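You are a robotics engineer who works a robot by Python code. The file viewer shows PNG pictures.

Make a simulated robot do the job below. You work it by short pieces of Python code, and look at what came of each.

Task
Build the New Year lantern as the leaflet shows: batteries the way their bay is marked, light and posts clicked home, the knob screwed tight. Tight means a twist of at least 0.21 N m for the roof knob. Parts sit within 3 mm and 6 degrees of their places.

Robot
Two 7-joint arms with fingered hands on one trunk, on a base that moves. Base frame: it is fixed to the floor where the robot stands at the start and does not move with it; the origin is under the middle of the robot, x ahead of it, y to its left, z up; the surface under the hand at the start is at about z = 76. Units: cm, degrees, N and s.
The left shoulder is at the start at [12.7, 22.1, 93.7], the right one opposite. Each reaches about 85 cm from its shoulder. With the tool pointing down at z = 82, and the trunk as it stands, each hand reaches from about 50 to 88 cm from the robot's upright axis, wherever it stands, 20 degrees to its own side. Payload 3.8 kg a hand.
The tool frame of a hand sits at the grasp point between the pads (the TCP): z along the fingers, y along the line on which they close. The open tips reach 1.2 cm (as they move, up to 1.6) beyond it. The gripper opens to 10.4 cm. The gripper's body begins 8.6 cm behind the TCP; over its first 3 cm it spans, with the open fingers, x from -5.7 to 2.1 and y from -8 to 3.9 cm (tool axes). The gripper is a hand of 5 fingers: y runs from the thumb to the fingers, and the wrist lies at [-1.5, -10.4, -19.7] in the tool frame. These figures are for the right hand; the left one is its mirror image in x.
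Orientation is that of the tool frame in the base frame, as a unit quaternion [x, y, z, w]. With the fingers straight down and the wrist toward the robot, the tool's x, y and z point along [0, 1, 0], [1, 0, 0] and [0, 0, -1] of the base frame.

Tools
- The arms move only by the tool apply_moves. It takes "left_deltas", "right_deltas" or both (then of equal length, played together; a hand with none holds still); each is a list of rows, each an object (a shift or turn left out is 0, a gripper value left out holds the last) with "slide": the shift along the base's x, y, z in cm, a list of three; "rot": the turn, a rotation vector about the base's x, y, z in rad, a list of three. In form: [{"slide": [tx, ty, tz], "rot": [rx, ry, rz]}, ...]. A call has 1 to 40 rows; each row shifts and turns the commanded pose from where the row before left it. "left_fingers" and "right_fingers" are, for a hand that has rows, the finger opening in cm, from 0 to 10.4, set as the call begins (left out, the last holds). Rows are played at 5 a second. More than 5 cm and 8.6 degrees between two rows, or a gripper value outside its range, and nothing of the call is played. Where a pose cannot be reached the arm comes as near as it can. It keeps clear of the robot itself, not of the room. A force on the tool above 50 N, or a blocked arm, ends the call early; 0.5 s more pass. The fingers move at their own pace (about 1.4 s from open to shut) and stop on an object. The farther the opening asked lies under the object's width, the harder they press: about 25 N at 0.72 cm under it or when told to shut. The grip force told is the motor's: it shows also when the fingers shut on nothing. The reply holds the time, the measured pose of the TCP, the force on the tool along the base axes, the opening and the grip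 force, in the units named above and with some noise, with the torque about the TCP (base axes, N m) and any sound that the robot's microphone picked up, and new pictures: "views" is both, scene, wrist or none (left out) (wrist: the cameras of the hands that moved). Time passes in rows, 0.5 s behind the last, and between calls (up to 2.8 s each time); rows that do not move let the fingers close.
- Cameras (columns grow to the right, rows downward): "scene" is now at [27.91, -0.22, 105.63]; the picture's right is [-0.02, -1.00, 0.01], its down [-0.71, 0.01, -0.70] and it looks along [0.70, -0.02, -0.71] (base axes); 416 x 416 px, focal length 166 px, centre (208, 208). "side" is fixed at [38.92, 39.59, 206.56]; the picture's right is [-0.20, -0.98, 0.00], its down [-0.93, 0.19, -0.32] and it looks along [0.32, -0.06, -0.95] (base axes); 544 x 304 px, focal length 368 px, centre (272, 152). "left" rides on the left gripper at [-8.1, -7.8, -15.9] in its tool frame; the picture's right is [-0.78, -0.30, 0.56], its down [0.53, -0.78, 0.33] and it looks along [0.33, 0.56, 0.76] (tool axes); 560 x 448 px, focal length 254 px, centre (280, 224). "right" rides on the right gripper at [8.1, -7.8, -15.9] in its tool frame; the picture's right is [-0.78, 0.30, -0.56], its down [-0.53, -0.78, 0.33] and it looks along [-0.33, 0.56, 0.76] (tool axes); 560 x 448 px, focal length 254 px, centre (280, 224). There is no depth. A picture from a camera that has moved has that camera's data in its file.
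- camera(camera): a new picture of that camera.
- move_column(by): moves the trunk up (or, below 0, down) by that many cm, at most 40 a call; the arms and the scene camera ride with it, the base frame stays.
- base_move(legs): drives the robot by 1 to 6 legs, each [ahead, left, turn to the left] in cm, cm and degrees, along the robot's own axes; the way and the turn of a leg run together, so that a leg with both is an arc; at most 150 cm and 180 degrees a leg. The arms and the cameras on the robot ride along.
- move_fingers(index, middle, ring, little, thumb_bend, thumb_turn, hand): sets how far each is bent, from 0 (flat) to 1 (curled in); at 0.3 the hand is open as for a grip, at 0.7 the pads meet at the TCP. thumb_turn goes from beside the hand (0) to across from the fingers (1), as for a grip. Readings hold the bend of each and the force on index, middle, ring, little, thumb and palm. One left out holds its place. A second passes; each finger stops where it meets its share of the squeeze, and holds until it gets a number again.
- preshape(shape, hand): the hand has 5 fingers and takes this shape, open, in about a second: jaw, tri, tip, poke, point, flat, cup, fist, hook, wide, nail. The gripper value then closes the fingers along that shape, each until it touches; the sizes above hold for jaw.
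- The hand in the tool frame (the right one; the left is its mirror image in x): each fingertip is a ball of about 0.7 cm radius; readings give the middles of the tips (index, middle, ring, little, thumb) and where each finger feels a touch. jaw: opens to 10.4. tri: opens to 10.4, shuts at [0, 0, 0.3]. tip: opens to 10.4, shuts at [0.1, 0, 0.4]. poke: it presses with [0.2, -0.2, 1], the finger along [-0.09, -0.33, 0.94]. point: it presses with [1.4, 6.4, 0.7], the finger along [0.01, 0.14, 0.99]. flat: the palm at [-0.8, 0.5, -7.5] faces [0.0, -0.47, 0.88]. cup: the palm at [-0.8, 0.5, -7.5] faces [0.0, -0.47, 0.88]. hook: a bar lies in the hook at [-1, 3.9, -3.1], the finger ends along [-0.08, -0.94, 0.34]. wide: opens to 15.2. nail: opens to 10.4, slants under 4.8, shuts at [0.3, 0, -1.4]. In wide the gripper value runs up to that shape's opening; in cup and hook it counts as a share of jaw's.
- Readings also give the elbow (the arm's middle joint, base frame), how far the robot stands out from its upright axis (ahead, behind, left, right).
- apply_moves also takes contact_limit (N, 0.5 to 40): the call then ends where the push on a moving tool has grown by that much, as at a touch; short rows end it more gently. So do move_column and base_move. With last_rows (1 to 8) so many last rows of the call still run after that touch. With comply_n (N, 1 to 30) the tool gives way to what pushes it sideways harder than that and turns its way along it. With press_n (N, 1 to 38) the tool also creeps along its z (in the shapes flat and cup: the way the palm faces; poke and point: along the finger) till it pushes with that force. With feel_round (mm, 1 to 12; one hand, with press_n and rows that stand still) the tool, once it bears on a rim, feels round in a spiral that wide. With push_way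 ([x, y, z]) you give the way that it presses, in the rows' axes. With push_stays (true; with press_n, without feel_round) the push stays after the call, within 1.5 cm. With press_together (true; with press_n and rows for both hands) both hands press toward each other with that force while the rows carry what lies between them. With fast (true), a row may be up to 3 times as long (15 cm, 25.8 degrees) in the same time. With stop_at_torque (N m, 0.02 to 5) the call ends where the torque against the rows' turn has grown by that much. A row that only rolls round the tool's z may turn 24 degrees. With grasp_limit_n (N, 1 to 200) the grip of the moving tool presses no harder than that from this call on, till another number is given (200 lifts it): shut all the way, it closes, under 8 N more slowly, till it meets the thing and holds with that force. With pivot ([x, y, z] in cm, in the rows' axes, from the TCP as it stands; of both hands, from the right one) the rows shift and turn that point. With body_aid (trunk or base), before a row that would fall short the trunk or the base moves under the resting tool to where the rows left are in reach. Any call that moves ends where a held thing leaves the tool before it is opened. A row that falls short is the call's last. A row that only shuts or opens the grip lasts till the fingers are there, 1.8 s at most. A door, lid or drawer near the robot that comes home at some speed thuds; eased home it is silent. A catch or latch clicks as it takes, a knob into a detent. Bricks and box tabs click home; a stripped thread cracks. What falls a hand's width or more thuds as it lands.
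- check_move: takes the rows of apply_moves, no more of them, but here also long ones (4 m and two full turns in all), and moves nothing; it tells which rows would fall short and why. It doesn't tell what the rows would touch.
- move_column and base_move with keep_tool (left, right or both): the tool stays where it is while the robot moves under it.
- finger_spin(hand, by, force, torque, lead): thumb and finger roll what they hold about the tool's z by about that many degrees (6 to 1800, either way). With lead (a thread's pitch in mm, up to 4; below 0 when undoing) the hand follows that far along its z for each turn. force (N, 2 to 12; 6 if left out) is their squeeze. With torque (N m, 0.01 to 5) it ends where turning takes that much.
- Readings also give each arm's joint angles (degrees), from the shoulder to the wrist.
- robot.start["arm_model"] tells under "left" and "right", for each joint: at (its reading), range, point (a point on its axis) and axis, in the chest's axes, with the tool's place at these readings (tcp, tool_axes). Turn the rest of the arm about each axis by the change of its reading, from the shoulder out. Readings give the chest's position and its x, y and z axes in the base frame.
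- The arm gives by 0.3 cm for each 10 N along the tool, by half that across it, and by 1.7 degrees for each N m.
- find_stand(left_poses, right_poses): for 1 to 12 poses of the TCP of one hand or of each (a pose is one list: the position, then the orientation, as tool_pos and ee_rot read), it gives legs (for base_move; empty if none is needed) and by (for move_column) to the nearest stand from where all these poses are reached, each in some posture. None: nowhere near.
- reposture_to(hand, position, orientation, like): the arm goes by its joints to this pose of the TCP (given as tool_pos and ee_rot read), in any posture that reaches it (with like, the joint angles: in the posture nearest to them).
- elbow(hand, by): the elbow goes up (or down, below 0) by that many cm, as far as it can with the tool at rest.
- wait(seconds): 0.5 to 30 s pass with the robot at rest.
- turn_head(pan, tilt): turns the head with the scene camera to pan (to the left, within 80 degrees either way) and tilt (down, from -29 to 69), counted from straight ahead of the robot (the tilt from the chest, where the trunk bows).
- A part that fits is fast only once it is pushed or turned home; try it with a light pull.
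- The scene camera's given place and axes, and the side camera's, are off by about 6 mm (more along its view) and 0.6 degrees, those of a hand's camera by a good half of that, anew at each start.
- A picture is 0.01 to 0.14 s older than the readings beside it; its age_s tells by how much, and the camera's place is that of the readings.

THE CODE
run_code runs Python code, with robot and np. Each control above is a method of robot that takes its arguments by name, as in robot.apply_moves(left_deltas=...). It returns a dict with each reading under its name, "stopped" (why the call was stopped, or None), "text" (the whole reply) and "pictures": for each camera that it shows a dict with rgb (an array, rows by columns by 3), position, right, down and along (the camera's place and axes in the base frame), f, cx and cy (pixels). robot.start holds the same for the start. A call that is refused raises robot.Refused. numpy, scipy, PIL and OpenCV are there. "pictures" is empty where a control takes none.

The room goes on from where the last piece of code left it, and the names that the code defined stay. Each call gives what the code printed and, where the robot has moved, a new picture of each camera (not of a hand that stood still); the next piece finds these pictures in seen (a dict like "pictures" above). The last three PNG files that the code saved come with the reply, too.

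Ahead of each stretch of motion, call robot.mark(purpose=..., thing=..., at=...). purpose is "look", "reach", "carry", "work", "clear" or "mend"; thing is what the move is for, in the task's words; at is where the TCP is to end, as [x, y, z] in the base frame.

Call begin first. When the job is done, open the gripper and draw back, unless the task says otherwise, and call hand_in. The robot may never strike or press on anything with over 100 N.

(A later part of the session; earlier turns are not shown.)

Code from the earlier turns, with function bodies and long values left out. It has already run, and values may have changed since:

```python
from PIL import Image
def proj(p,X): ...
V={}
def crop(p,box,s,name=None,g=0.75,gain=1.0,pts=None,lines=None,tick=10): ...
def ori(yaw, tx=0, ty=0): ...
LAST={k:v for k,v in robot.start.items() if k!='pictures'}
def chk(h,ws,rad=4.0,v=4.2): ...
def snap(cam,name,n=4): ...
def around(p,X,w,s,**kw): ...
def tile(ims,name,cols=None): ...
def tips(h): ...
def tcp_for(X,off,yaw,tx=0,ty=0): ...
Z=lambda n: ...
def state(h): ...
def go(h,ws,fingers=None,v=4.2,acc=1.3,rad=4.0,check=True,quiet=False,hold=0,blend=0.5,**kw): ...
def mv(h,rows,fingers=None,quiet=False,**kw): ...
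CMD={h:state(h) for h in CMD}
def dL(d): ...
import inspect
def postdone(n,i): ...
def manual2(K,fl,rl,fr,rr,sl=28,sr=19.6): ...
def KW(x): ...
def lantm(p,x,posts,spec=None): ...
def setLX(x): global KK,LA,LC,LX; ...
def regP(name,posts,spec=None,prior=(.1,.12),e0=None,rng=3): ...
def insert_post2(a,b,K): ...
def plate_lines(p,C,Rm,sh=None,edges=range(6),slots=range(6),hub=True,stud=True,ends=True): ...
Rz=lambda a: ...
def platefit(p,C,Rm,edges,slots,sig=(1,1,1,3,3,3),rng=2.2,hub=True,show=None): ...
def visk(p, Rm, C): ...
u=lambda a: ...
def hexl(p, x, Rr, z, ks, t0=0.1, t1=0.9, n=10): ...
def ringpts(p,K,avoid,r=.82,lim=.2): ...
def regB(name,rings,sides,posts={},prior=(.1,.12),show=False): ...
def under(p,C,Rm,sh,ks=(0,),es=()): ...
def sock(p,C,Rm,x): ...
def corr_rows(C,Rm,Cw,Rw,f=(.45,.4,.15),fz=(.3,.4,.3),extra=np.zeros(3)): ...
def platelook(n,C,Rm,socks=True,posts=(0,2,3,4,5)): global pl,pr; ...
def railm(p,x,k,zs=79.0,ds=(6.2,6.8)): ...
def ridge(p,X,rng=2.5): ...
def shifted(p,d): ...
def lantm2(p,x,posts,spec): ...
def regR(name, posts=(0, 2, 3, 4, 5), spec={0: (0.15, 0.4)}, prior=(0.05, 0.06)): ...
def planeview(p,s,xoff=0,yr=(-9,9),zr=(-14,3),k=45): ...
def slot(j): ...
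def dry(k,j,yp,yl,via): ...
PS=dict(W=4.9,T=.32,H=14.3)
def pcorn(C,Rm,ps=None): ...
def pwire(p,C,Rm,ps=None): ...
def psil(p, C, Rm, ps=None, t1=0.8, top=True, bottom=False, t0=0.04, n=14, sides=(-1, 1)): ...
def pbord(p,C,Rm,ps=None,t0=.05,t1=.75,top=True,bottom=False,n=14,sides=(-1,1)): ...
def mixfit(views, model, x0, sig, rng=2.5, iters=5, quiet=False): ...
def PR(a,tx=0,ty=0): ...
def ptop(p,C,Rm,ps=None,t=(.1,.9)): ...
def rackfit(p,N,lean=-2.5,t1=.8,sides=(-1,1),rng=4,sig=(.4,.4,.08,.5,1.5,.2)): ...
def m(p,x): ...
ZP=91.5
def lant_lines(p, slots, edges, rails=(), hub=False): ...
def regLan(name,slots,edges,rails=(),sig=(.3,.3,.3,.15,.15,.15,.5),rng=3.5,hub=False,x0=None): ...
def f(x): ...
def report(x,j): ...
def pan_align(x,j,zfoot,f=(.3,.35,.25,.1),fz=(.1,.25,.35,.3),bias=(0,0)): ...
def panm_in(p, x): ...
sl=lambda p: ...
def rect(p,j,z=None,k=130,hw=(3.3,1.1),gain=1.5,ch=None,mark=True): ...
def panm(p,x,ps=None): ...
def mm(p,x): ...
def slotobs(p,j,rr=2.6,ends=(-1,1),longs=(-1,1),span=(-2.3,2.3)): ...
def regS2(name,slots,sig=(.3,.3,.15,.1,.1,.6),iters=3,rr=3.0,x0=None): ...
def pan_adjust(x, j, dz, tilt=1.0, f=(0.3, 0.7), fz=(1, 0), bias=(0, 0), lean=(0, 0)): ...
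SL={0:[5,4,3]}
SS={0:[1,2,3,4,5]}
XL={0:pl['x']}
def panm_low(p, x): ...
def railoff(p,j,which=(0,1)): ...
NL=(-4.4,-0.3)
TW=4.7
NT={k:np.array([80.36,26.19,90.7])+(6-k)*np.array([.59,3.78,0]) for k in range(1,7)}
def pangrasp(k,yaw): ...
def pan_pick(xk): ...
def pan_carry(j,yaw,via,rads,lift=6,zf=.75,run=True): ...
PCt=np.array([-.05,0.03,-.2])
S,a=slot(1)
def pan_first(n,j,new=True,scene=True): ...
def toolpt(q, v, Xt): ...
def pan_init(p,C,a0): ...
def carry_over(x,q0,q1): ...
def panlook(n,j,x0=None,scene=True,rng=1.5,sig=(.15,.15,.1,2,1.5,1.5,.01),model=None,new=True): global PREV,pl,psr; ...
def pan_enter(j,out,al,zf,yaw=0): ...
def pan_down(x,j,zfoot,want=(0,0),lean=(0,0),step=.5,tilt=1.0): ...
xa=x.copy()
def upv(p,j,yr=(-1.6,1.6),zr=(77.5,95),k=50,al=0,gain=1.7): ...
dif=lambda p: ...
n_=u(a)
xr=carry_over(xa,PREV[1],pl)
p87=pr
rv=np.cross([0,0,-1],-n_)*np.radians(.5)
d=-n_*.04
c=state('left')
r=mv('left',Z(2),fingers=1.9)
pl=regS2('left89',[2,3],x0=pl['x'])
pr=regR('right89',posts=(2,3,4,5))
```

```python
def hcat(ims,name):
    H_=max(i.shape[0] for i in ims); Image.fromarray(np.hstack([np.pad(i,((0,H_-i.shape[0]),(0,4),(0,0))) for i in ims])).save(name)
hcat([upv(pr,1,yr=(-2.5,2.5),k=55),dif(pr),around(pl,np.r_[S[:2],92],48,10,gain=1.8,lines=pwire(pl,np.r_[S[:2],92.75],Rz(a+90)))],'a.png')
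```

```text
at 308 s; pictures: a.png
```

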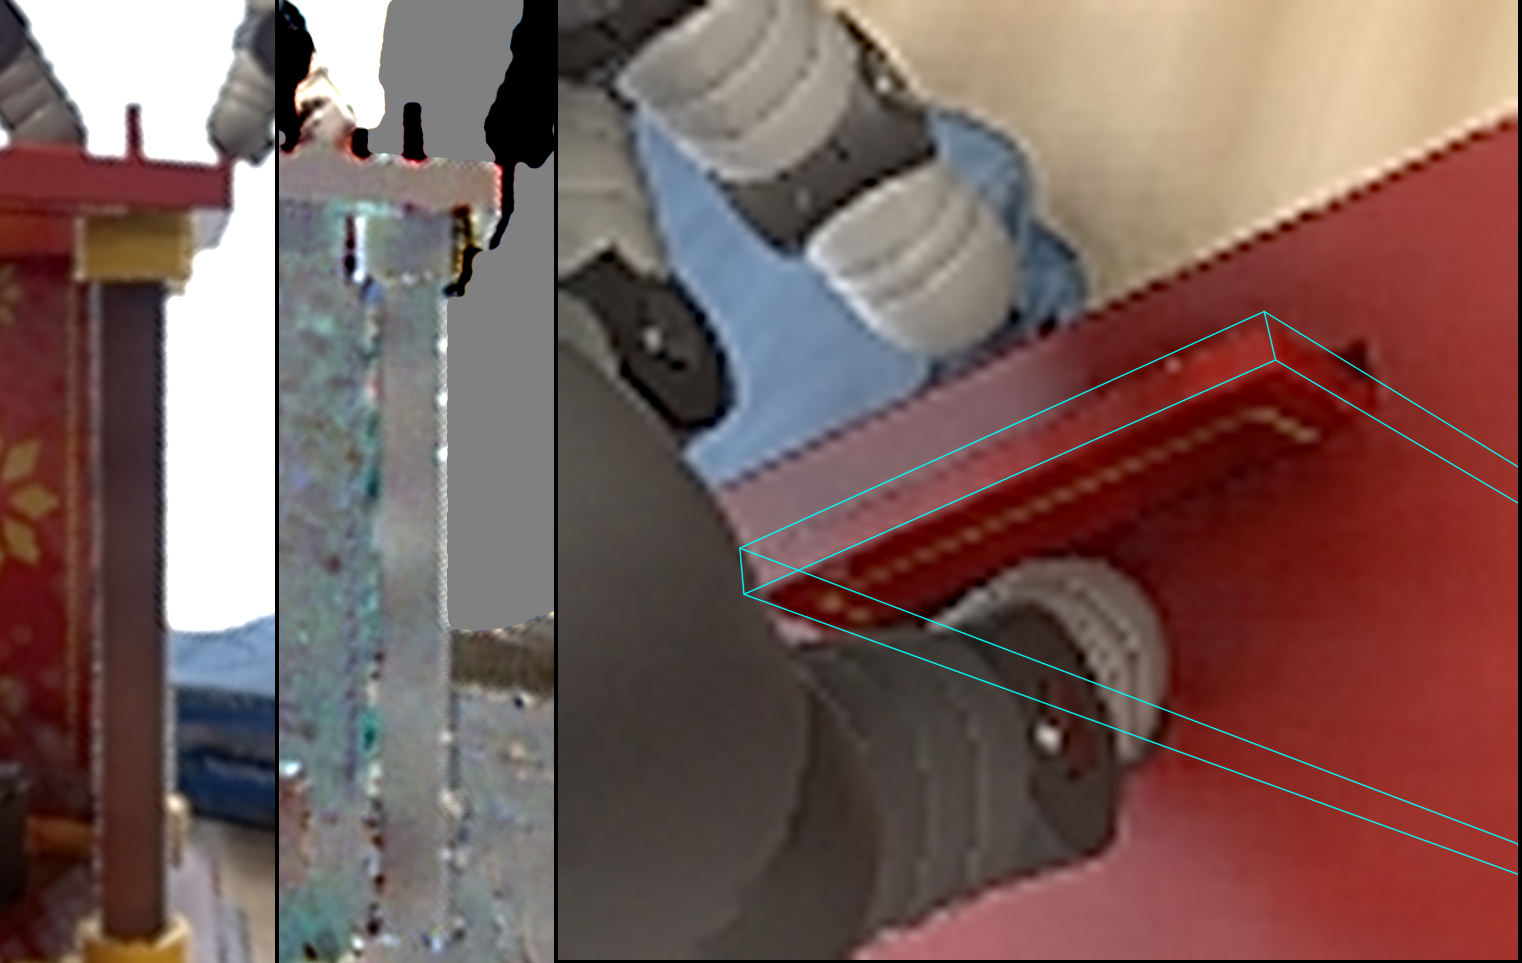

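```python
CMD['left']=state('left')-[0,0,.05,0,0,0]; c=CMD['left'].copy()
def pangrasp(k,yaw): return tcp_for(NT[k]-[0,.02,.5],[-.05,0.05,.35],yaw,*NL)
g=pangrasp(4,-94); S,a=slot(5)
w=tcp_for([S[0],S[1],ZP+.75+PS['H']],PCt,a-180+TW,-5.5,-.3)
ws=[c+[0,0,7,0,0,0],(62,-12,101,-70,*NL),(77,24,97,-90,*NL),g+[0,0,4.5,0,0,0],g+[0,0,1.8,0,0,0]]
via=[(74,26,101,-98),(60,2,108.3,-115)]
chk('left',ws+[g,g+[0,0,4,0,0,0]]+[np.r_[v,NL] for v in via]+[w+[0,0,1.5,0,0,0],w+[0,0,-14.5,0,0,0]],rad=[3,10,8,2.5,.5,.5,2,8,10,1])
```

```text
40 rows: left hand would fall short: row 20, 21, 22, 23, 24, 25, 26, 27, 28, 29, 30, 31, 32 (row 20: joint 5, 6 at its end (1 is at the shoulder); short by 0.6 cm and 11.0 degrees; another posture of the arm reaches the last pose; with body_aid the robot looks for a place from which the rows are in reach) [  56.96   -1.9   108.23 -204.     -4.67   -0.3 ]
at 308 s; pictures: scene, side
```

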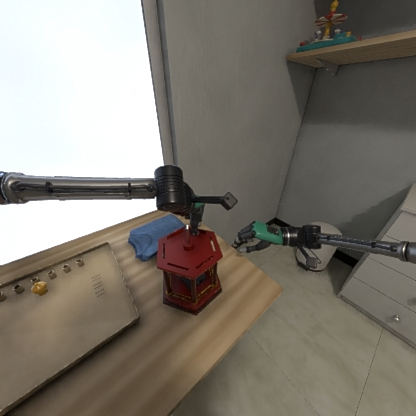

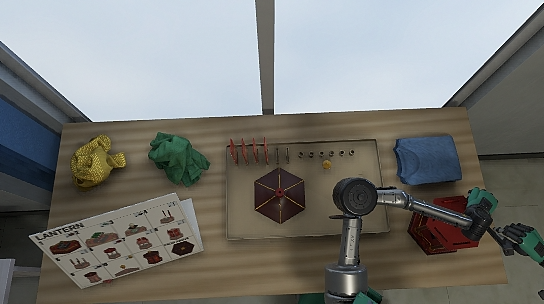

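```python
YL=-125.5+TW
w=tcp_for([S[0],S[1],ZP+.75+PS['H']],PCt,YL,-5.5,-.3)
chk('left',ws+[g,g+[0,0,4,0,0,0]]+[np.r_[v,NL] for v in via]+[w+[0,0,1.5,0,0,0],w+[0,0,-14.5,0,0,0]],rad=[3,10,8,2.5,.5,.5,2,8,10,1])
robot.mark(purpose='reach',thing='panel',at=list(map(float,g[:3])))
r=go('left',ws,rad=[3,10,8,2.5],v=4.6,acc=.9,hold=2,blend=0.7)
pl=snap('left','left90'); xk,Lk=rackfit(pl,NT[4],sides=(-1,),rng=3.5)
s=state('left'); print('top in tool',ori(*s[3:]).inv().apply(xk[:3]-s[:3]))
crop(pl,(230,210,410,390),4,gain=1.3,lines=Lk,pts=proj(pl,tips('left')[[0,4]]),name='a.png');
```

```text
39 rows: every row is in reach 
err [ 0.13  0.08  0.13 -0.12  0.35  0.29]
left [ 81.73  33.88  92.48 -94.12  -4.05  -0.01] F [0.3, -0.1, 0.9] mean [0.03, 0.18, -0.14] T [0.0, 0.0, 0.01] w 1.71 g 0.1 ff [0.1, 0.1, 0.0, 0.0, 0.0, 0.1] 
   q [111.0, 82.8, -95.5, 30.1, 128.3, -99.0, -96.2] elb [51.76, 38.95, 110.18] touch None
t 312.9 stopped None 
fit [81.64 33.7  90.71 -8.83 -2.55 -0.01] med 0.11 n 46
top in tool [-0.08  0.06  1.78]
a.png origin 230 210 scale 4
at 313 s; pictures: scene, left, side, a.png
```

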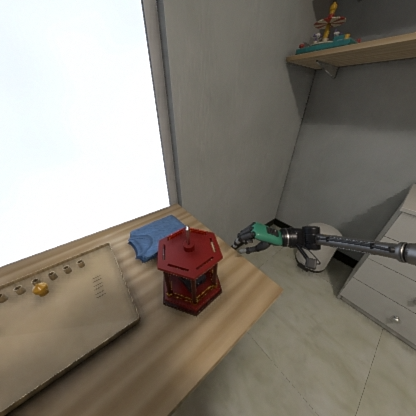

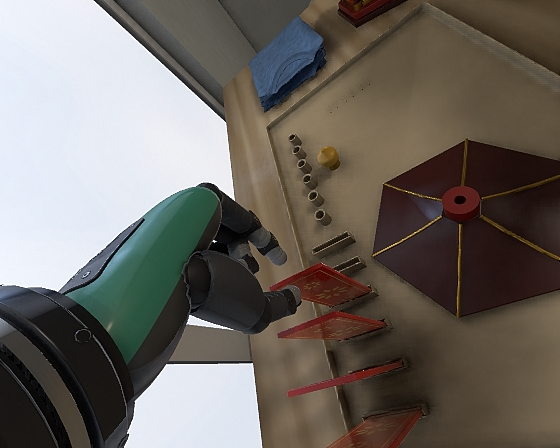

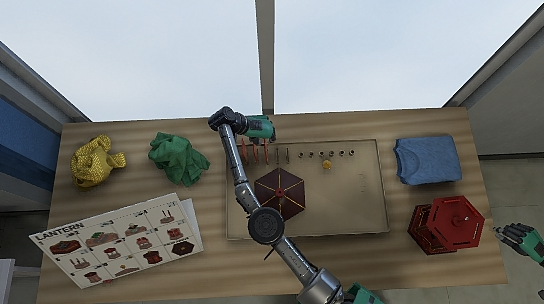

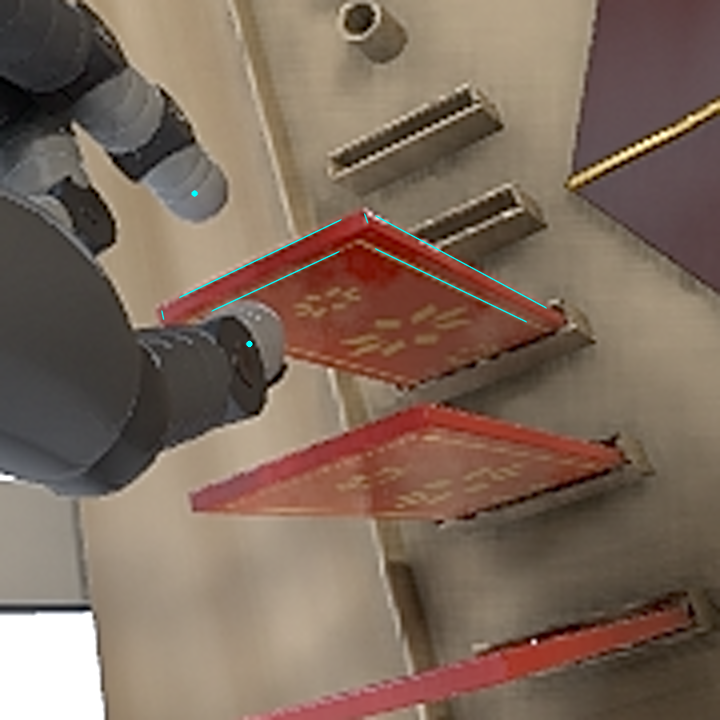

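```python
def pan_pick(xk,depth=.5):
    s=state('left'); g=tcp_for(xk[:3]-[0,.02,depth],[-.05,0.03,.35],*s[3:]); d=g-s; d[3:]=0
    r=go('left',[CMD['left']+d],v=1.2,acc=.6,hold=1,quiet=True,blend=0)
    r=mv('left',Z(4),fingers=0,grasp_limit_n=12,quiet=True); print(state('left'),LAST['left_grip_width'],LAST['left_finger forces'],r.get('left_touch'),LAST['left_fingertips'][0],LAST['left_fingertips'][4])
    assert LAST['left_finger forces'][0]>5 and LAST['left_finger forces'][4]>5
    return state('left')[2]
def pan_carry(j,yaw,via,rads,lift=6,zf=.75,run=True,lean=(-5.5,-.3),r0=3):
    S,a=slot(j); w=tcp_for([S[0],S[1],ZP+zf+PS['H']],PCt,yaw,*lean); c=CMD['left'].copy()
    ws=[c+[0,0,lift,0,0,0]]+[np.r_[v,NL] if len(v)==4 else v for v in via]+[w+[0,0,1.5,0,0,0],w]
    if not run: return chk('left',ws+[w+[0,0,-14.5,0,0,0]],rad=[r0]+rads+[1,.5])
    robot.mark(purpose='carry',thing='panel',at=[float(w[0]),float(w[1]),93.1])
    return go('left',ws,rad=[r0]+rads+[1],v=4.2,acc=.8,hold=3,blend=0)
zg=pan_pick(xk,.48)
r=pan_carry(5,YL,via,[8,10],lift=4.5,r0=2)
SL[5]=[4,3,2]; SS[5]=[2,3,4]
x=pan_first(91,5)
```

```text
[ 81.69  33.7   90.63 -93.99  -4.09  -0.03] 0.0 [10.7, 0.0, 0.0, 0.1, 10.4, 0.0] [[-0.42, 0.21, 0.38], None, None, None, [-0.16, -0.23, 0.32]] [-0.39, 0.57, 0.52] [-0.13, -0.8, 0.3]
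err [-0.16 -0.02 -0.03 -0.14  0.11  0.2 ]
left [  47.35  -14.04  106.5  -120.94   -5.39   -0.1 ] F [0.5, 1.0, -0.9] mean [-0.14, 0.43, -0.06] T [0.01, -0.03, 0.01] w 0.0 g 12.2 ff [11.0, 0.0, 0.0, 0.0, 10.8, 0.1] 
   q [119.2, 56.9, -85.7, 103.6, 122.6, -67.7, -26.5] elb [55.09, 27.05, 115.32] touch [[-0.2, 0.19, 0.37], None, None, None, [-0.21, -0.12, 0.37]]
t 320.9 stopped None 
left91 reg [ 0.09  0.1  -0.02 -0.01 -0.01  0.01] med 0.14 n 90
init 0.017 [ 47.49 -13.87 106.67 -38.92   1.5    0.79  14.48]
left91 reg [ 0.09  0.11 -0.01 -0.01 -0.01 -0.  ] med 0.15 n 90
scene91 reg [-0.18  0.18  0.03 -0.02  0.    0.15] med 0.14 n 89
fit [ 47.43 -13.76 106.68 -36.64   1.4    1.27  14.48] med 0.16 n 44
side 5 foot (out,along,z) [ 0.54  0.48 92.21] top [  0.18   0.16 106.68] yaw err -1.14
at 321 s; pictures: scene, left, side, a.png
```

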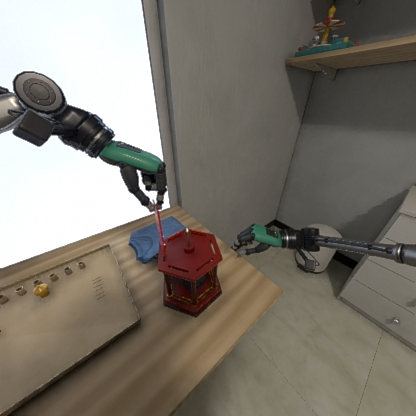

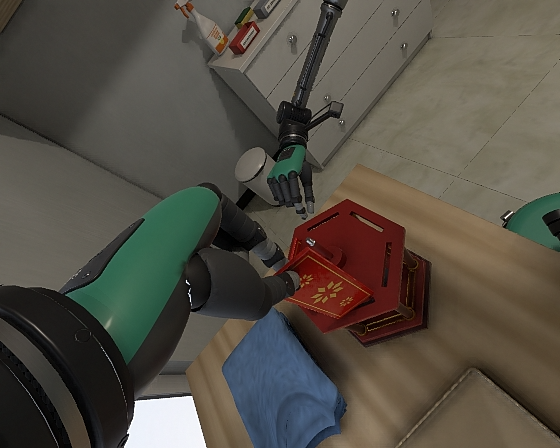

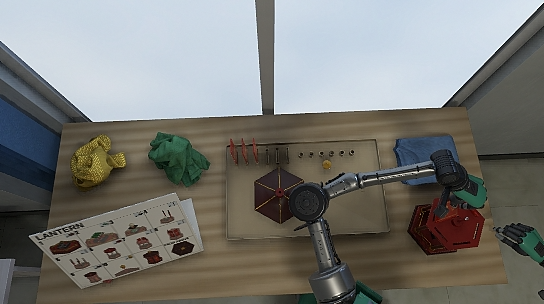

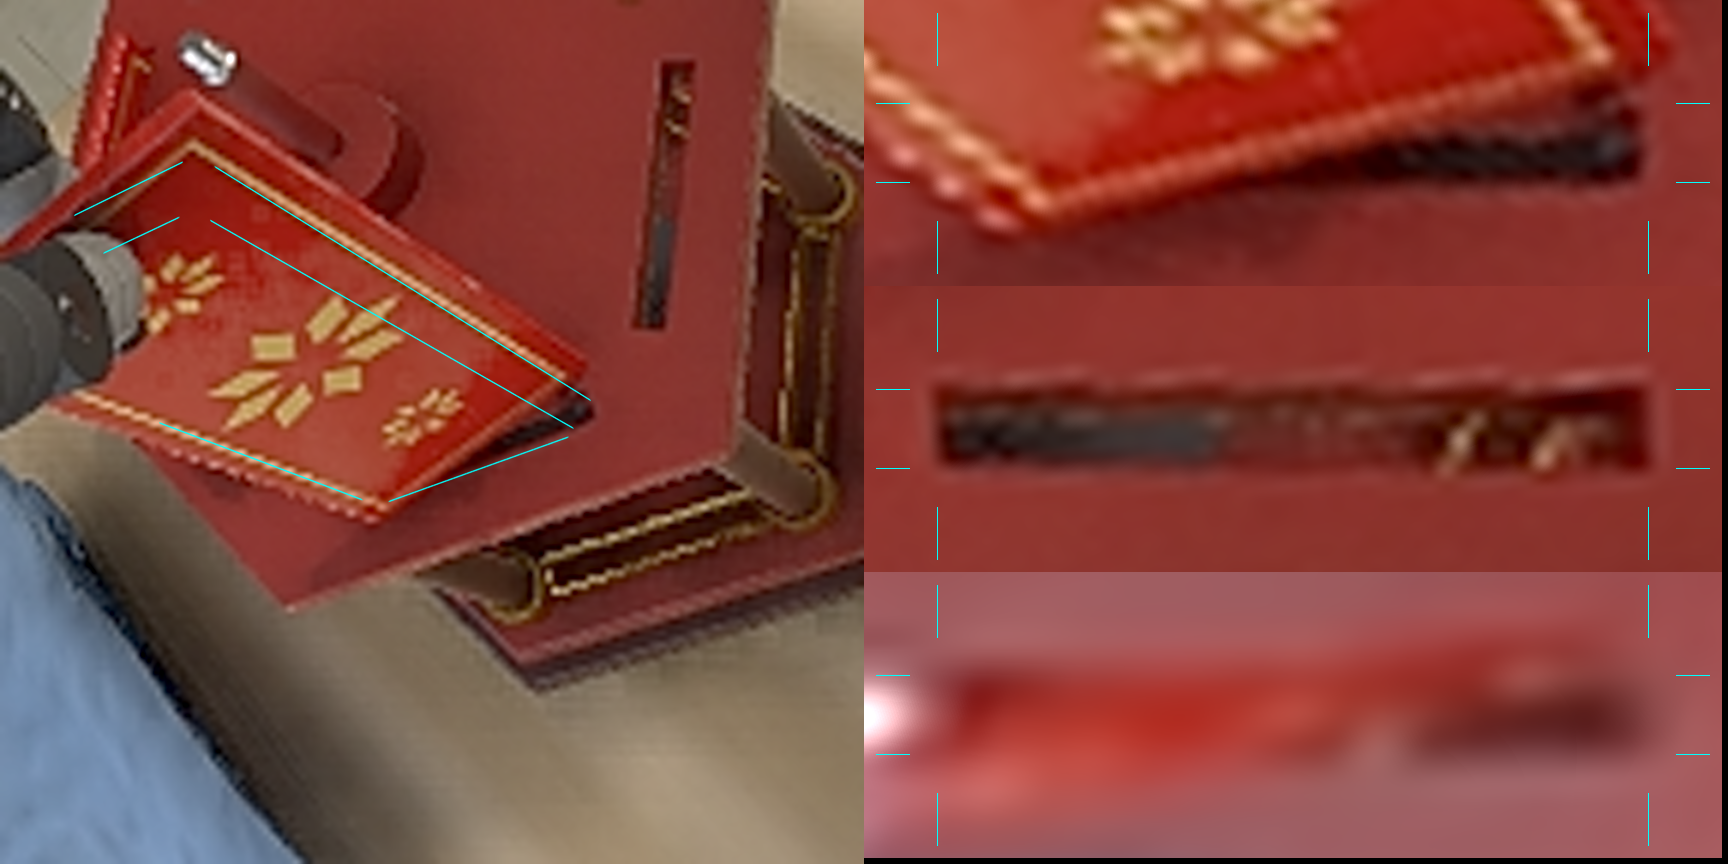

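```python
src=inspect.getsource(pan_init).replace("np.arange(-9,9.1,3)","np.arange(-12,21.1,3)"); exec(src)
x=pan_first(91,5,new=False)
print(LAST['left_fingertips'])
```

```text
left91 reg [ 0.09  0.1  -0.02 -0.01 -0.01  0.01] med 0.14 n 90
init 0.087 [ 47.13 -13.85 106.68 -20.6    0.71   0.72  14.48]
left91 reg [ 0.09  0.11 -0.01 -0.01 -0.01 -0.  ] med 0.15 n 90
scene91 reg [-0.18  0.18  0.03 -0.02  0.    0.15] med 0.14 n 89
fit [ 47.09 -13.86 106.67 -20.63   0.73   0.4   14.48] med 0.1 n 109
side 5 foot (out,along,z) [ 0.05  0.53 92.19] top [ -0.1    0.38 106.67] yaw err 14.87
[[-0.13, 0.58, 0.4], [0.92, -0.19, -5.93], [2.52, -0.52, -6.53], [3.7, -0.66, -7.1], [-0.2, -0.68, 0.21]]
at 321 s; pictures: a.png
```

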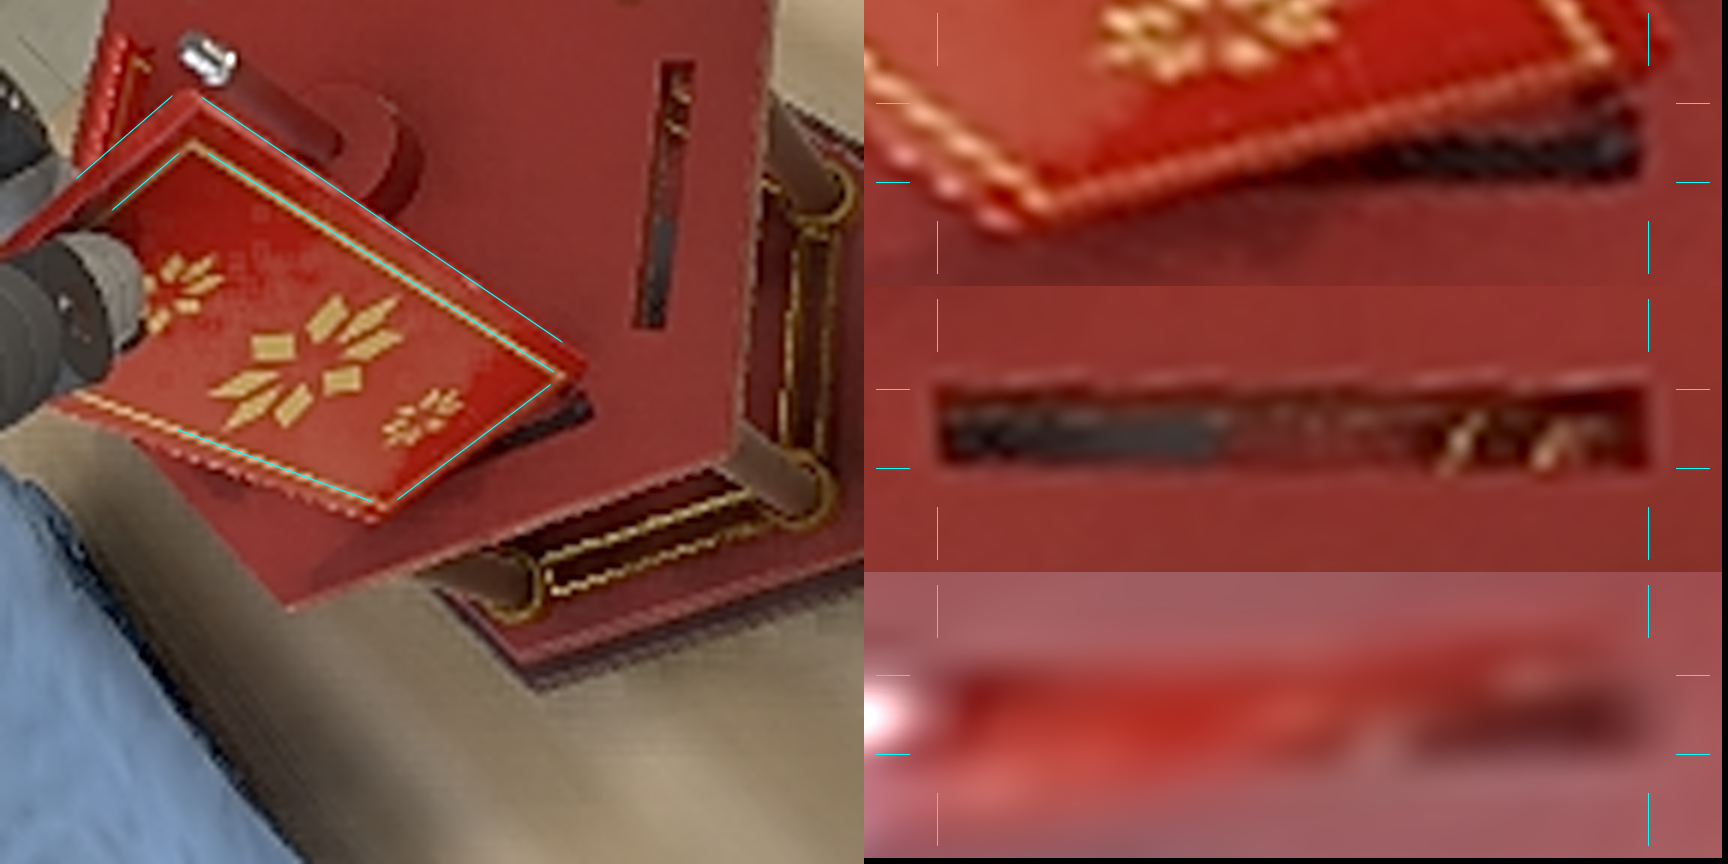

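```python
rows=pan_adjust(x,5,91.85-(x[2]-x[6]),f=(.2,.3,.3,.2),fz=(.05,.2,.35,.4))
print(robot.check_move(left_deltas=rows+[{'slide':[0,0,-1.]}]*14)['text'].split('\n')[0])
r=mv('left',rows+Z(2),contact_limit=2.5)
x=panlook(92,5,rng=2.2)
```

```text
rot [ -0.84  -0.   -14.87] shift [ 0.34 -0.23 -0.34]
every row is in reach
left [  47.75  -14.28  106.07 -135.73   -6.41    0.25] F [0.8, -0.1, -0.1] mean [0.04, 0.05, -0.37] T [0.02, 0.0, -0.01] w 0.0 g 12.3 ff [12.4, 0.0, 0.0, 0.0, 12.4, 0.0] 
   q [114.4, 52.6, -82.2, 95.2, 129.6, -75.2, -44.2] elb [55.6, 24.84, 114.56] touch [[-0.13, 0.11, 0.4], None, None, None, [-0.13, -0.27, 0.42]]
t 322.4 stopped None 
left92 reg [ 0.19  0.14 -0.06 -0.   -0.01  0.18] med 0.16 n 89
rigid: side 5 foot (out,along,z) [-0.08 -0.04 91.76] top [  0.03  -0.08 106.24] yaw err 0.28
scene92 reg [-0.18  0.2   0.03 -0.02  0.    0.14] med 0.16 n 89
fit [ 47.49 -14.   106.24 -36.86  -0.12   1.27  14.48] med 0.18 n 30
side 5 foot (out,along,z) [-0.01  0.3  91.76] top [  0.01  -0.02 106.24] yaw err -1.36
at 322 s; pictures: scene, left, side, a.png
```

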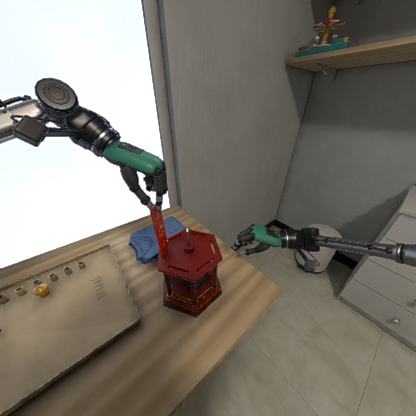

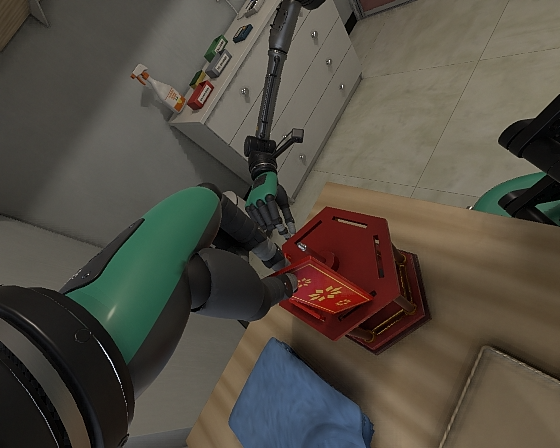

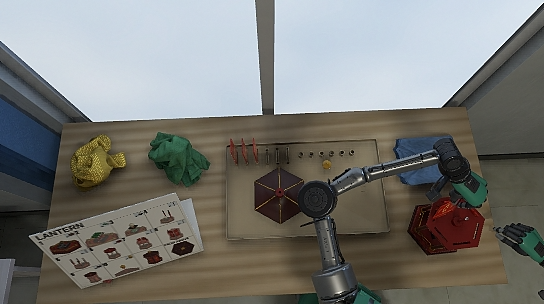

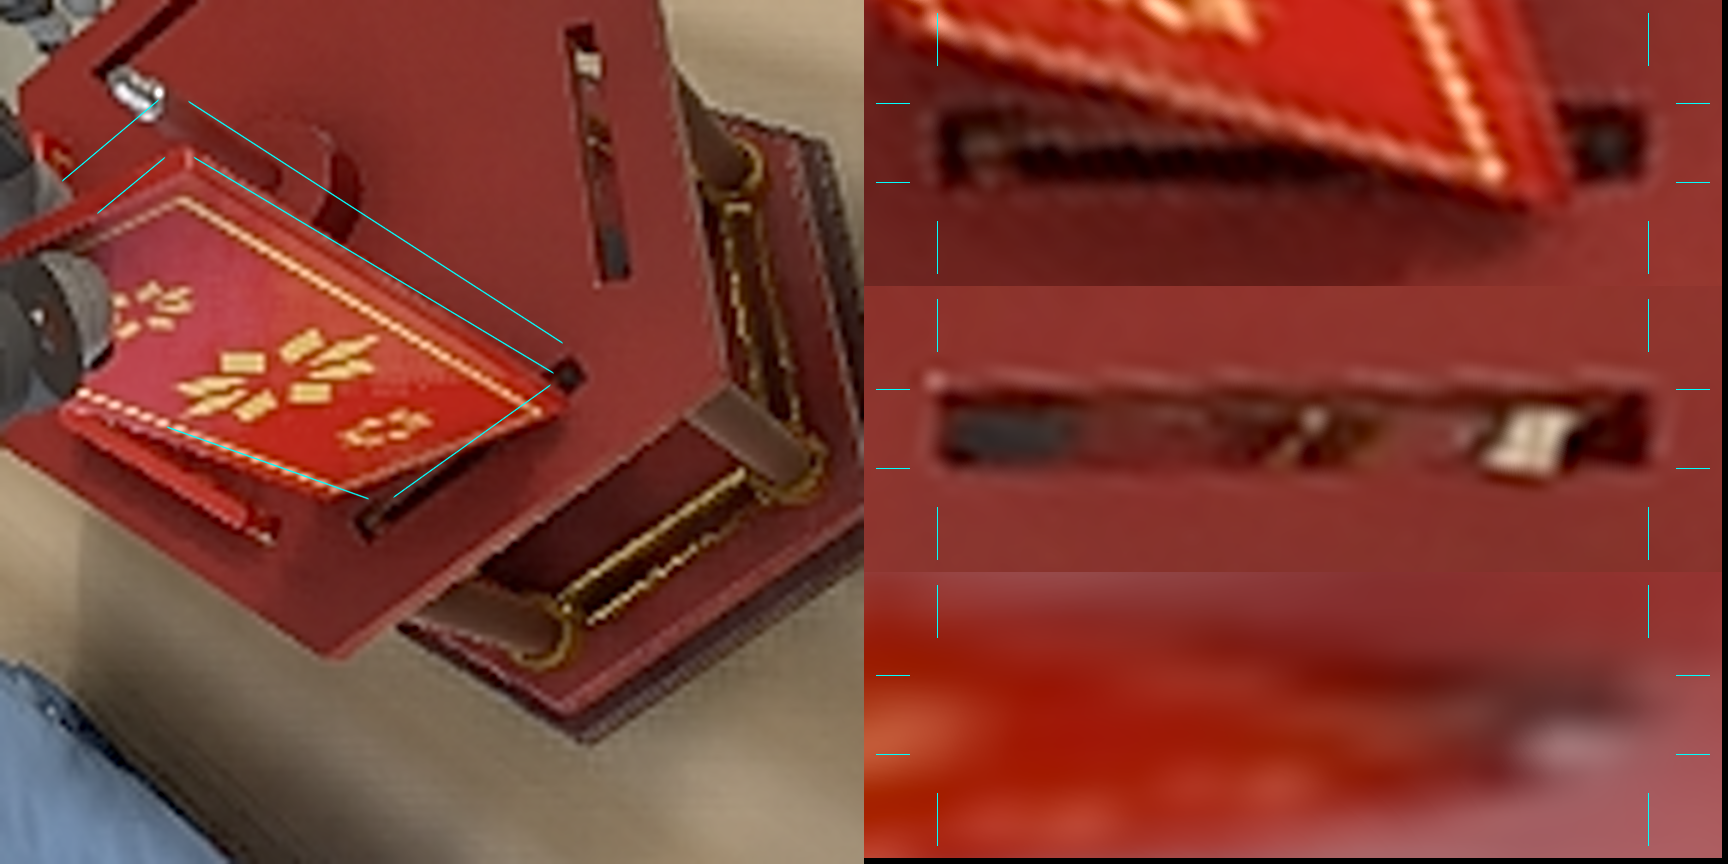

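```python
x=pan_first(92,5,new=False); print(LAST['left_fingertips'])
```

```text
left92 reg [ 0.2   0.14 -0.05 -0.   -0.01  0.18] med 0.15 n 89
init 0.102 [ 47.74 -14.08 106.24 -50.22  -1.19  -0.48  14.48]
left92 reg [ 0.19  0.14 -0.05 -0.   -0.01  0.18] med 0.15 n 89
scene92 reg [-0.18  0.2   0.03 -0.02  0.    0.14] med 0.16 n 89
fit [ 47.7  -14.04 106.21 -49.79  -1.28  -0.86  14.48] med 0.08 n 111
side 5 foot (out,along,z) [-0.26 -0.35 91.74] top [  0.11  -0.22 106.21] yaw err -14.29
[[-0.01, 0.41, 0.44], [0.92, -0.19, -5.93], [2.52, -0.52, -6.53], [3.7, -0.66, -7.1], [-0.1, -0.74, 0.29]]
at 322 s; pictures: a.png
```

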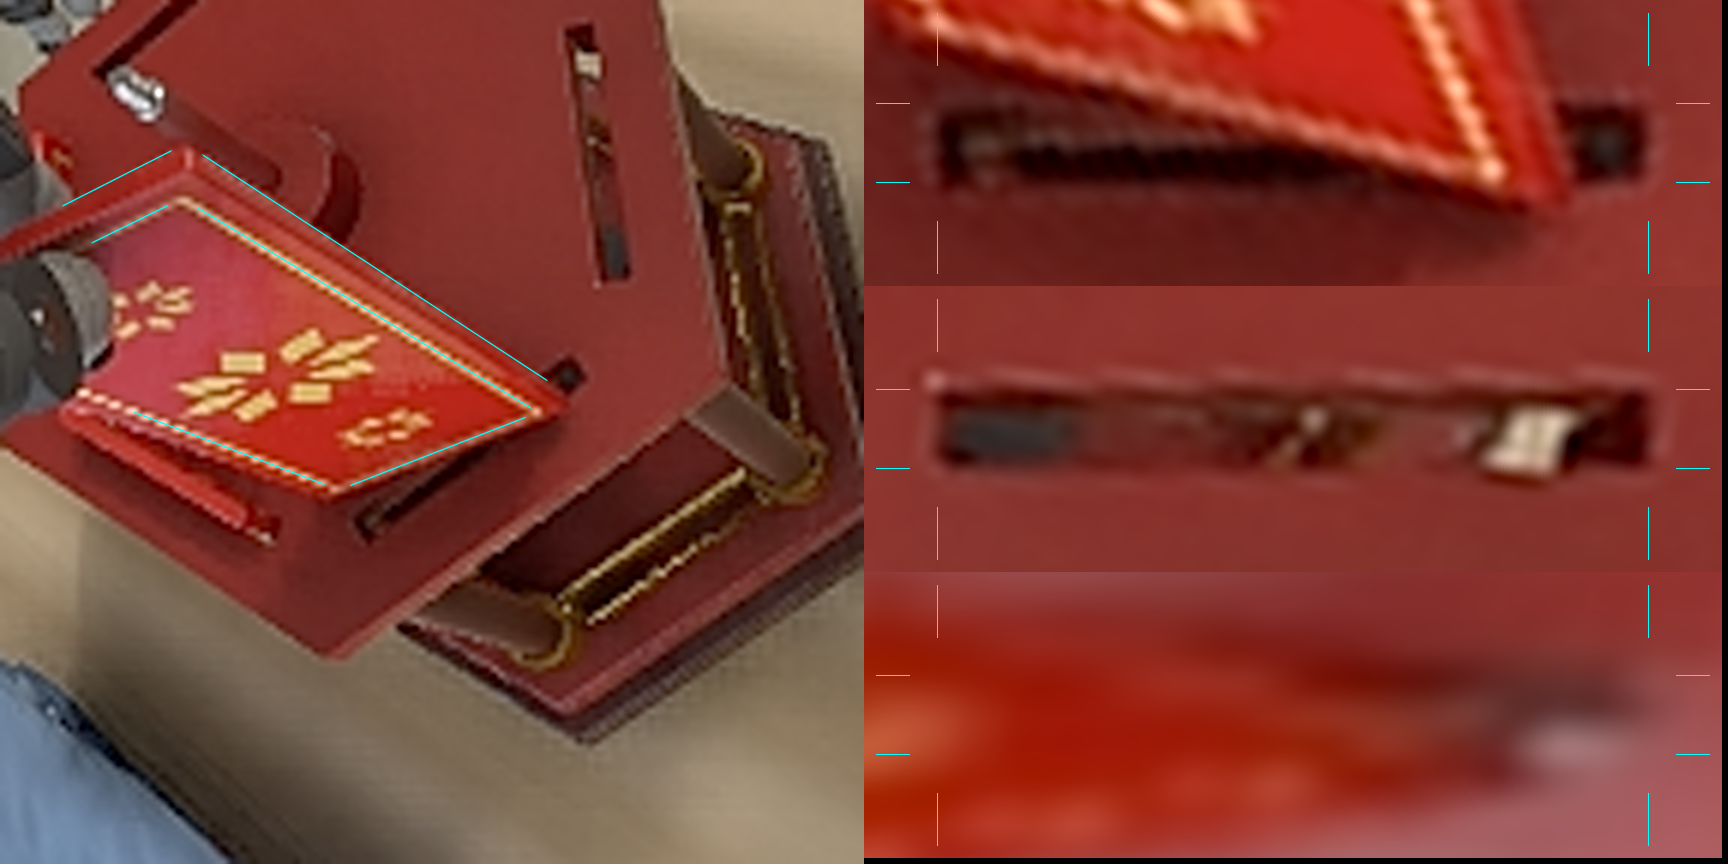

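```python
import inspect
print(x,PREV,LX,SL,SS,XL)
print(state('left'),CMD['left'])
```

```text
[ 47.7  -14.04 106.21 -49.79  -1.28  -0.86  14.48] (array([ 47.7 , -14.04, 106.21, -49.79,  -1.28,  -0.86,  14.48]), {'position': array([ 48.76,  -1.37, 121.22]), 'right': array([-0.38,  0.71, -0.59]), 'down': array([ 0.9 ,  0.13, -0.42]), 'along': array([-0.22, -0.69, -0.69]), 'f': 254.0, 'cx': 280.0, 'cy': 224.0, 'age_s': 0.019, 'rgb': array([[[ 66,  57,  42],
        [ 65,  55,  40],
        [ 69,  59,  44],
        ...,
        [117, 111,  95],
        [116, 110,  94],
        [115, 110,  94]],

       [[ 64,  54,  38],
        [ 67,  56,  41],
        [ 73,  62,  47],
        ...,
        [117, 111,  95],
        [117, 111,  96],
        [117, 112,  95]],

       [[ 66,  56,  40],
        [ 71,  60,  45],
        [ 75,  65,  50],
        ...,
        [118, 112,  96],
        [118, 112,  95],
        [121, 115,  98]],

       ...,

       [[ 18,  17,  15],
        [ 17,  16,  14],
        [ 17,  17,  15],
        ...,
        [100,  87,  67],
        [100,  87,  67],
        [101,  88,  68]],

       [[ 18,  16,  14],
        [ 17,  16,  14],
        [ 17,  16,  14],
        ...,
        [100,  87,  67],
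        [100,  86,  66],
        [100,  86,  67]],

       [[ 17,  16,  13],
        [ 17,  16,  14],
        [ 17,  16,  14],
        ...,
        [100,  87,  68],
        [ 99,  86,  67],
        [100,  86,  67]]], shape=(448, 560, 3), dtype=uint8), 'f32': array([[[ 66.25,  56.5 ,  41.5 ],
        [ 64.5 ,  55.  ,  40.  ],
        [ 68.75,  59.  ,  44.25],
        ...,
        [117.25, 111.  ,  95.  ],
        [115.75, 110.  ,  94.25],
        [114.5 , 109.5 ,  94.25]],

       [[ 64.25,  53.75,  38.25],
        [ 67.  ,  56.  ,  41.25],
        [ 72.5 ,  61.75,  47.  ],
        ...,
        [117.25, 110.75,  95.25],
        [117.  , 111.  ,  95.5 ],
        [117.  , 111.5 ,  95.25]],

       [[ 66.25,  55.5 ,  40.  ],
        [ 70.5 ,  60.25,  45.  ],
        [ 75.25,  64.5 ,  49.5 ],
        ...,
        [117.75, 111.5 ,  95.75],
        [118.  , 111.5 ,  95.25],
        [120.5 , 114.5 ,  97.75]],

       ...,

       [[ 17.5 ,  16.5 ,  14.75],
        [ 16.5 ,  16.  ,  14.  ],
        [ 17.  ,  16.75,  14.5 ],
        ...,
        [100.25,  87.25,  67.  ],
        [ 99.75,  87.  ,  66.75],
        [101.  ,  87.5 ,  68.  ]],

       [[ 17.5 ,  16.25,  14.25],
        [ 17.25,  16.25,  14.25],
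        [ 17.  ,  15.75,  14.  ],
        ...,
        [ 99.75,  87.  ,  67.  ],
        [ 99.5 ,  86.25,  66.25],
        [ 99.5 ,  86.25,  66.75]],

       [[ 16.75,  15.75,  13.  ],
        [ 16.75,  15.75,  14.  ],
        [ 17.25,  16.25,  14.25],
        ...,
        [ 99.5 ,  86.75,  67.75],
        [ 99.25,  86.25,  66.5 ],
        [ 99.5 ,  86.  ,  67.  ]]], shape=(448, 560, 3), dtype=float32), 'cam': 'left', 'r': {'stopped': None, 'text': 'taken', 'taken': ''}, 'st': {'left': array([  47.75,  -14.28,  106.07, -135.73,   -6.41,    0.25]), 'right': array([  37.81,  -35.98,   82.98, -326.73,  -44.94,   -0.22])}, 'tips': {'left': array([[ 47.42, -14.59, 105.68],
       [ 48.99, -14.33, 111.95],
       [ 50.38, -15.19, 112.52],
       [ 51.35, -15.89, 113.07],
       [ 48.19, -13.72, 105.7 ]]), 'right': array([[ 39.02, -35.2 ,  83.87],
       [ 35.25, -38.66,  86.03],
       [ 35.41, -40.63,  86.39],
       [ 35.55, -41.76,  86.84],
       [ 37.  , -36.54,  81.65]])}, 'x': array([ 0.19,  0.14, -0.05, -0.  , -0.01,  0.18])}) [ 43.69 -19.29  -5.5 ] {0: [5, 4, 3], 1: [2, 3, 5], 5: [4, 3, 2]} {0: [1, 2, 3, 4, 5], 1: [2, 3, 4, 5], 5: [2, 3, 4]} {0: array([ 0.24, -0.02, -0.03, -0.01,  0.01,  0.07]), 1: array([ 0.14, -0.02, -0.05,  0.  ,  0.01,  0.03]), 5: array([ 0.19,  0.14, -0.05, -0.  , -0.01,  0.18])}
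[  47.75  -14.28  106.07 -135.73   -6.41    0.25] [  47.75  -14.28  106.07 -135.73   -6.41    0.25]
at 322 s; pictures: none, as the robot has not moved
```

```python
x=panlook(93,5)
Image.fromarray(V['left93']['rgb']).resize((1120,896)).save('b.png')
print(LAST['left_finger forces'],LAST['left_grip_width'],LAST['left_contact_force'])
```

```text
left93 reg [ 0.19  0.14 -0.05 -0.   -0.01  0.18] med 0.15 n 89
rigid: side 5 foot (out,along,z) [-0.26 -0.35 91.74] top [  0.11  -0.22 106.21] yaw err -14.29
scene93 reg [-0.19  0.2   0.03 -0.02  0.    0.12] med 0.15 n 89
fit [ 47.7  -14.04 106.2  -49.76  -1.29  -0.9   14.48] med 0.09 n 111
side 5 foot (out,along,z) [-0.26 -0.36 91.72] top [  0.11  -0.21 106.2 ] yaw err -14.26
[12.4, 0.0, 0.0, 0.0, 12.4, 0.0] 0.0 [0.8, -0.1, -0.1]
at 322 s; pictures: a.png, b.png
```

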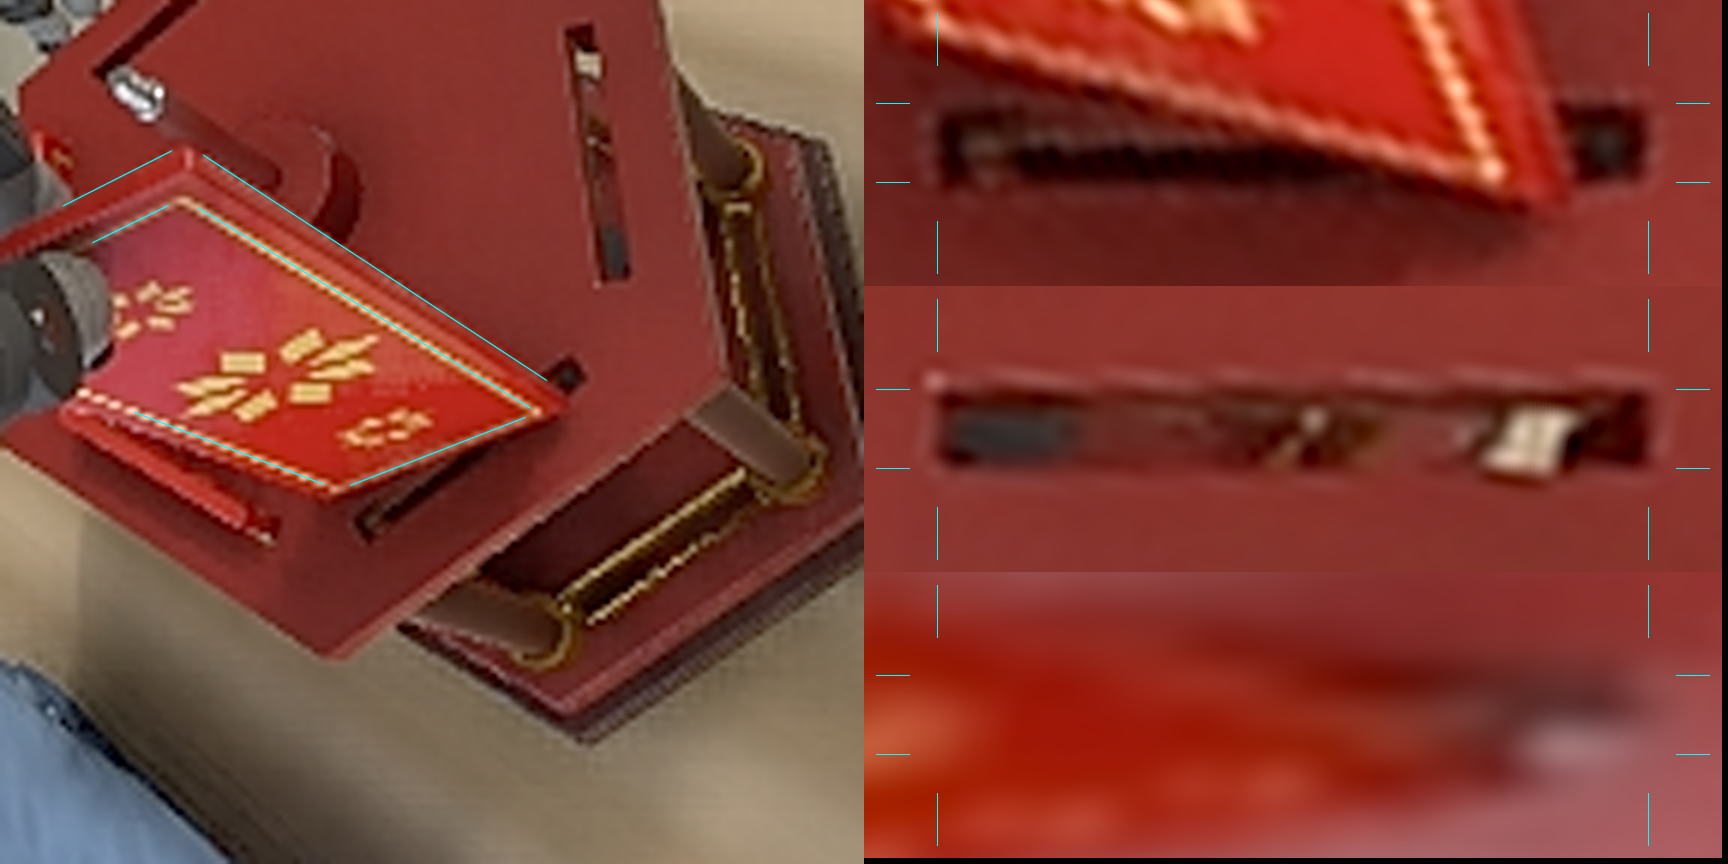

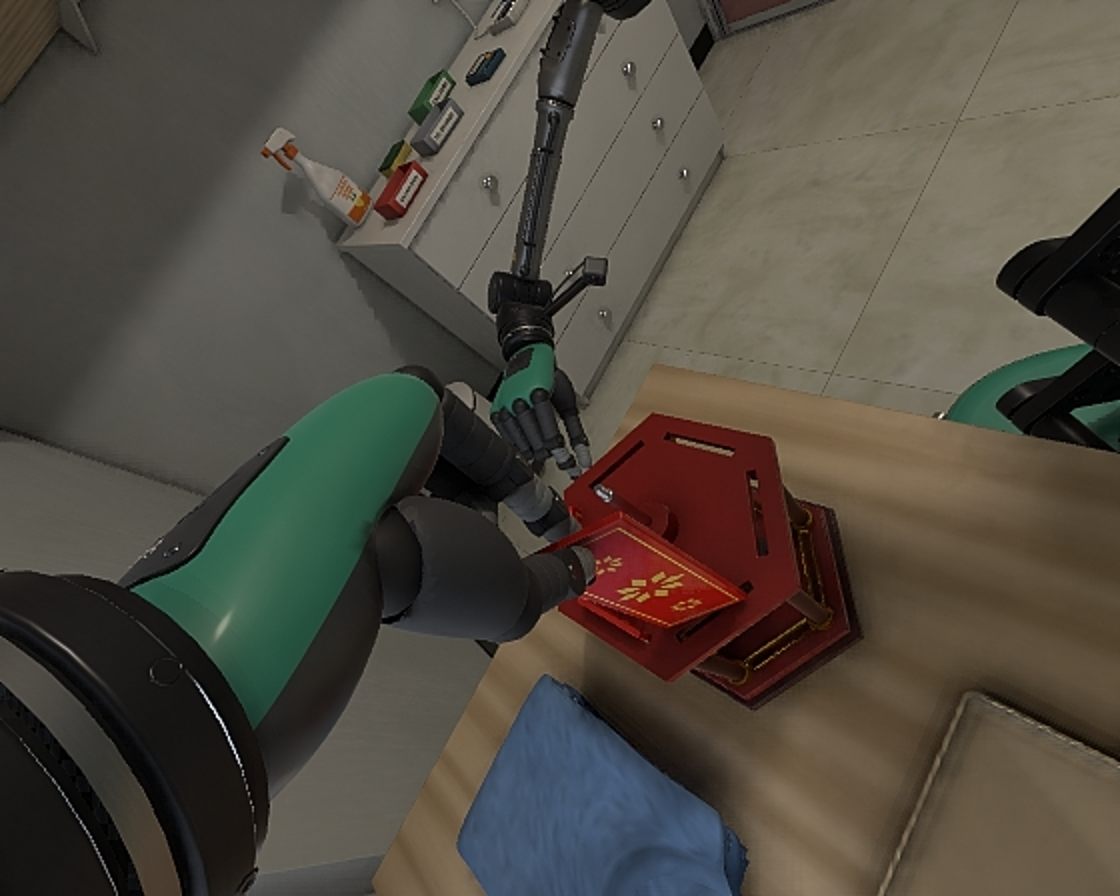

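```python
robot.mark(purpose='mend',thing='panel',at=[47.7,-14.0,93.1])
r=mv('left',pan_adjust(x,5,dz=.15,f=(.15,.25,.3,.2,.1),fz=(1,0,0,0,0))+Z(2),contact_limit=2.5)
x=panlook(94,5)
```

```text
rot [ 1.56 -0.21 14.26] shift [-0.22  0.1   0.15]
left [  47.49  -14.24  106.29 -121.44   -4.99   -0.32] F [0.0, 0.3, 0.2] mean [0.09, -0.35, -0.28] T [0.03, 0.03, -0.01] w 0.0 g 12.0 ff [11.7, 0.1, 0.0, 0.1, 11.6, 0.0] 
   q [120.4, 56.2, -86.8, 102.6, 123.6, -68.1, -27.4] elb [55.1, 26.67, 115.5] touch [[-0.22, 0.22, 0.42], None, None, None, [-0.18, -0.17, 0.31]]
t 324.0 stopped None 
left94 reg [ 0.11  0.16 -0.02 -0.01 -0.    0.12] med 0.15 n 90
rigid: side 5 foot (out,along,z) [-0.07  0.03 91.94] top [ -0.08   0.07 106.42] yaw err -0.13
scene94 reg [-0.16  0.18  0.   -0.01  0.    0.15] med 0.14 n 89
fit [ 47.35 -13.93 106.41 -34.74   1.02   0.24  14.48] med 0.28 n 23
side 5 foot (out,along,z) [ 0.25  0.2  91.94] top [ -0.     0.13 106.41] yaw err 0.76
at 324 s; pictures: scene, left, side, a.png
```

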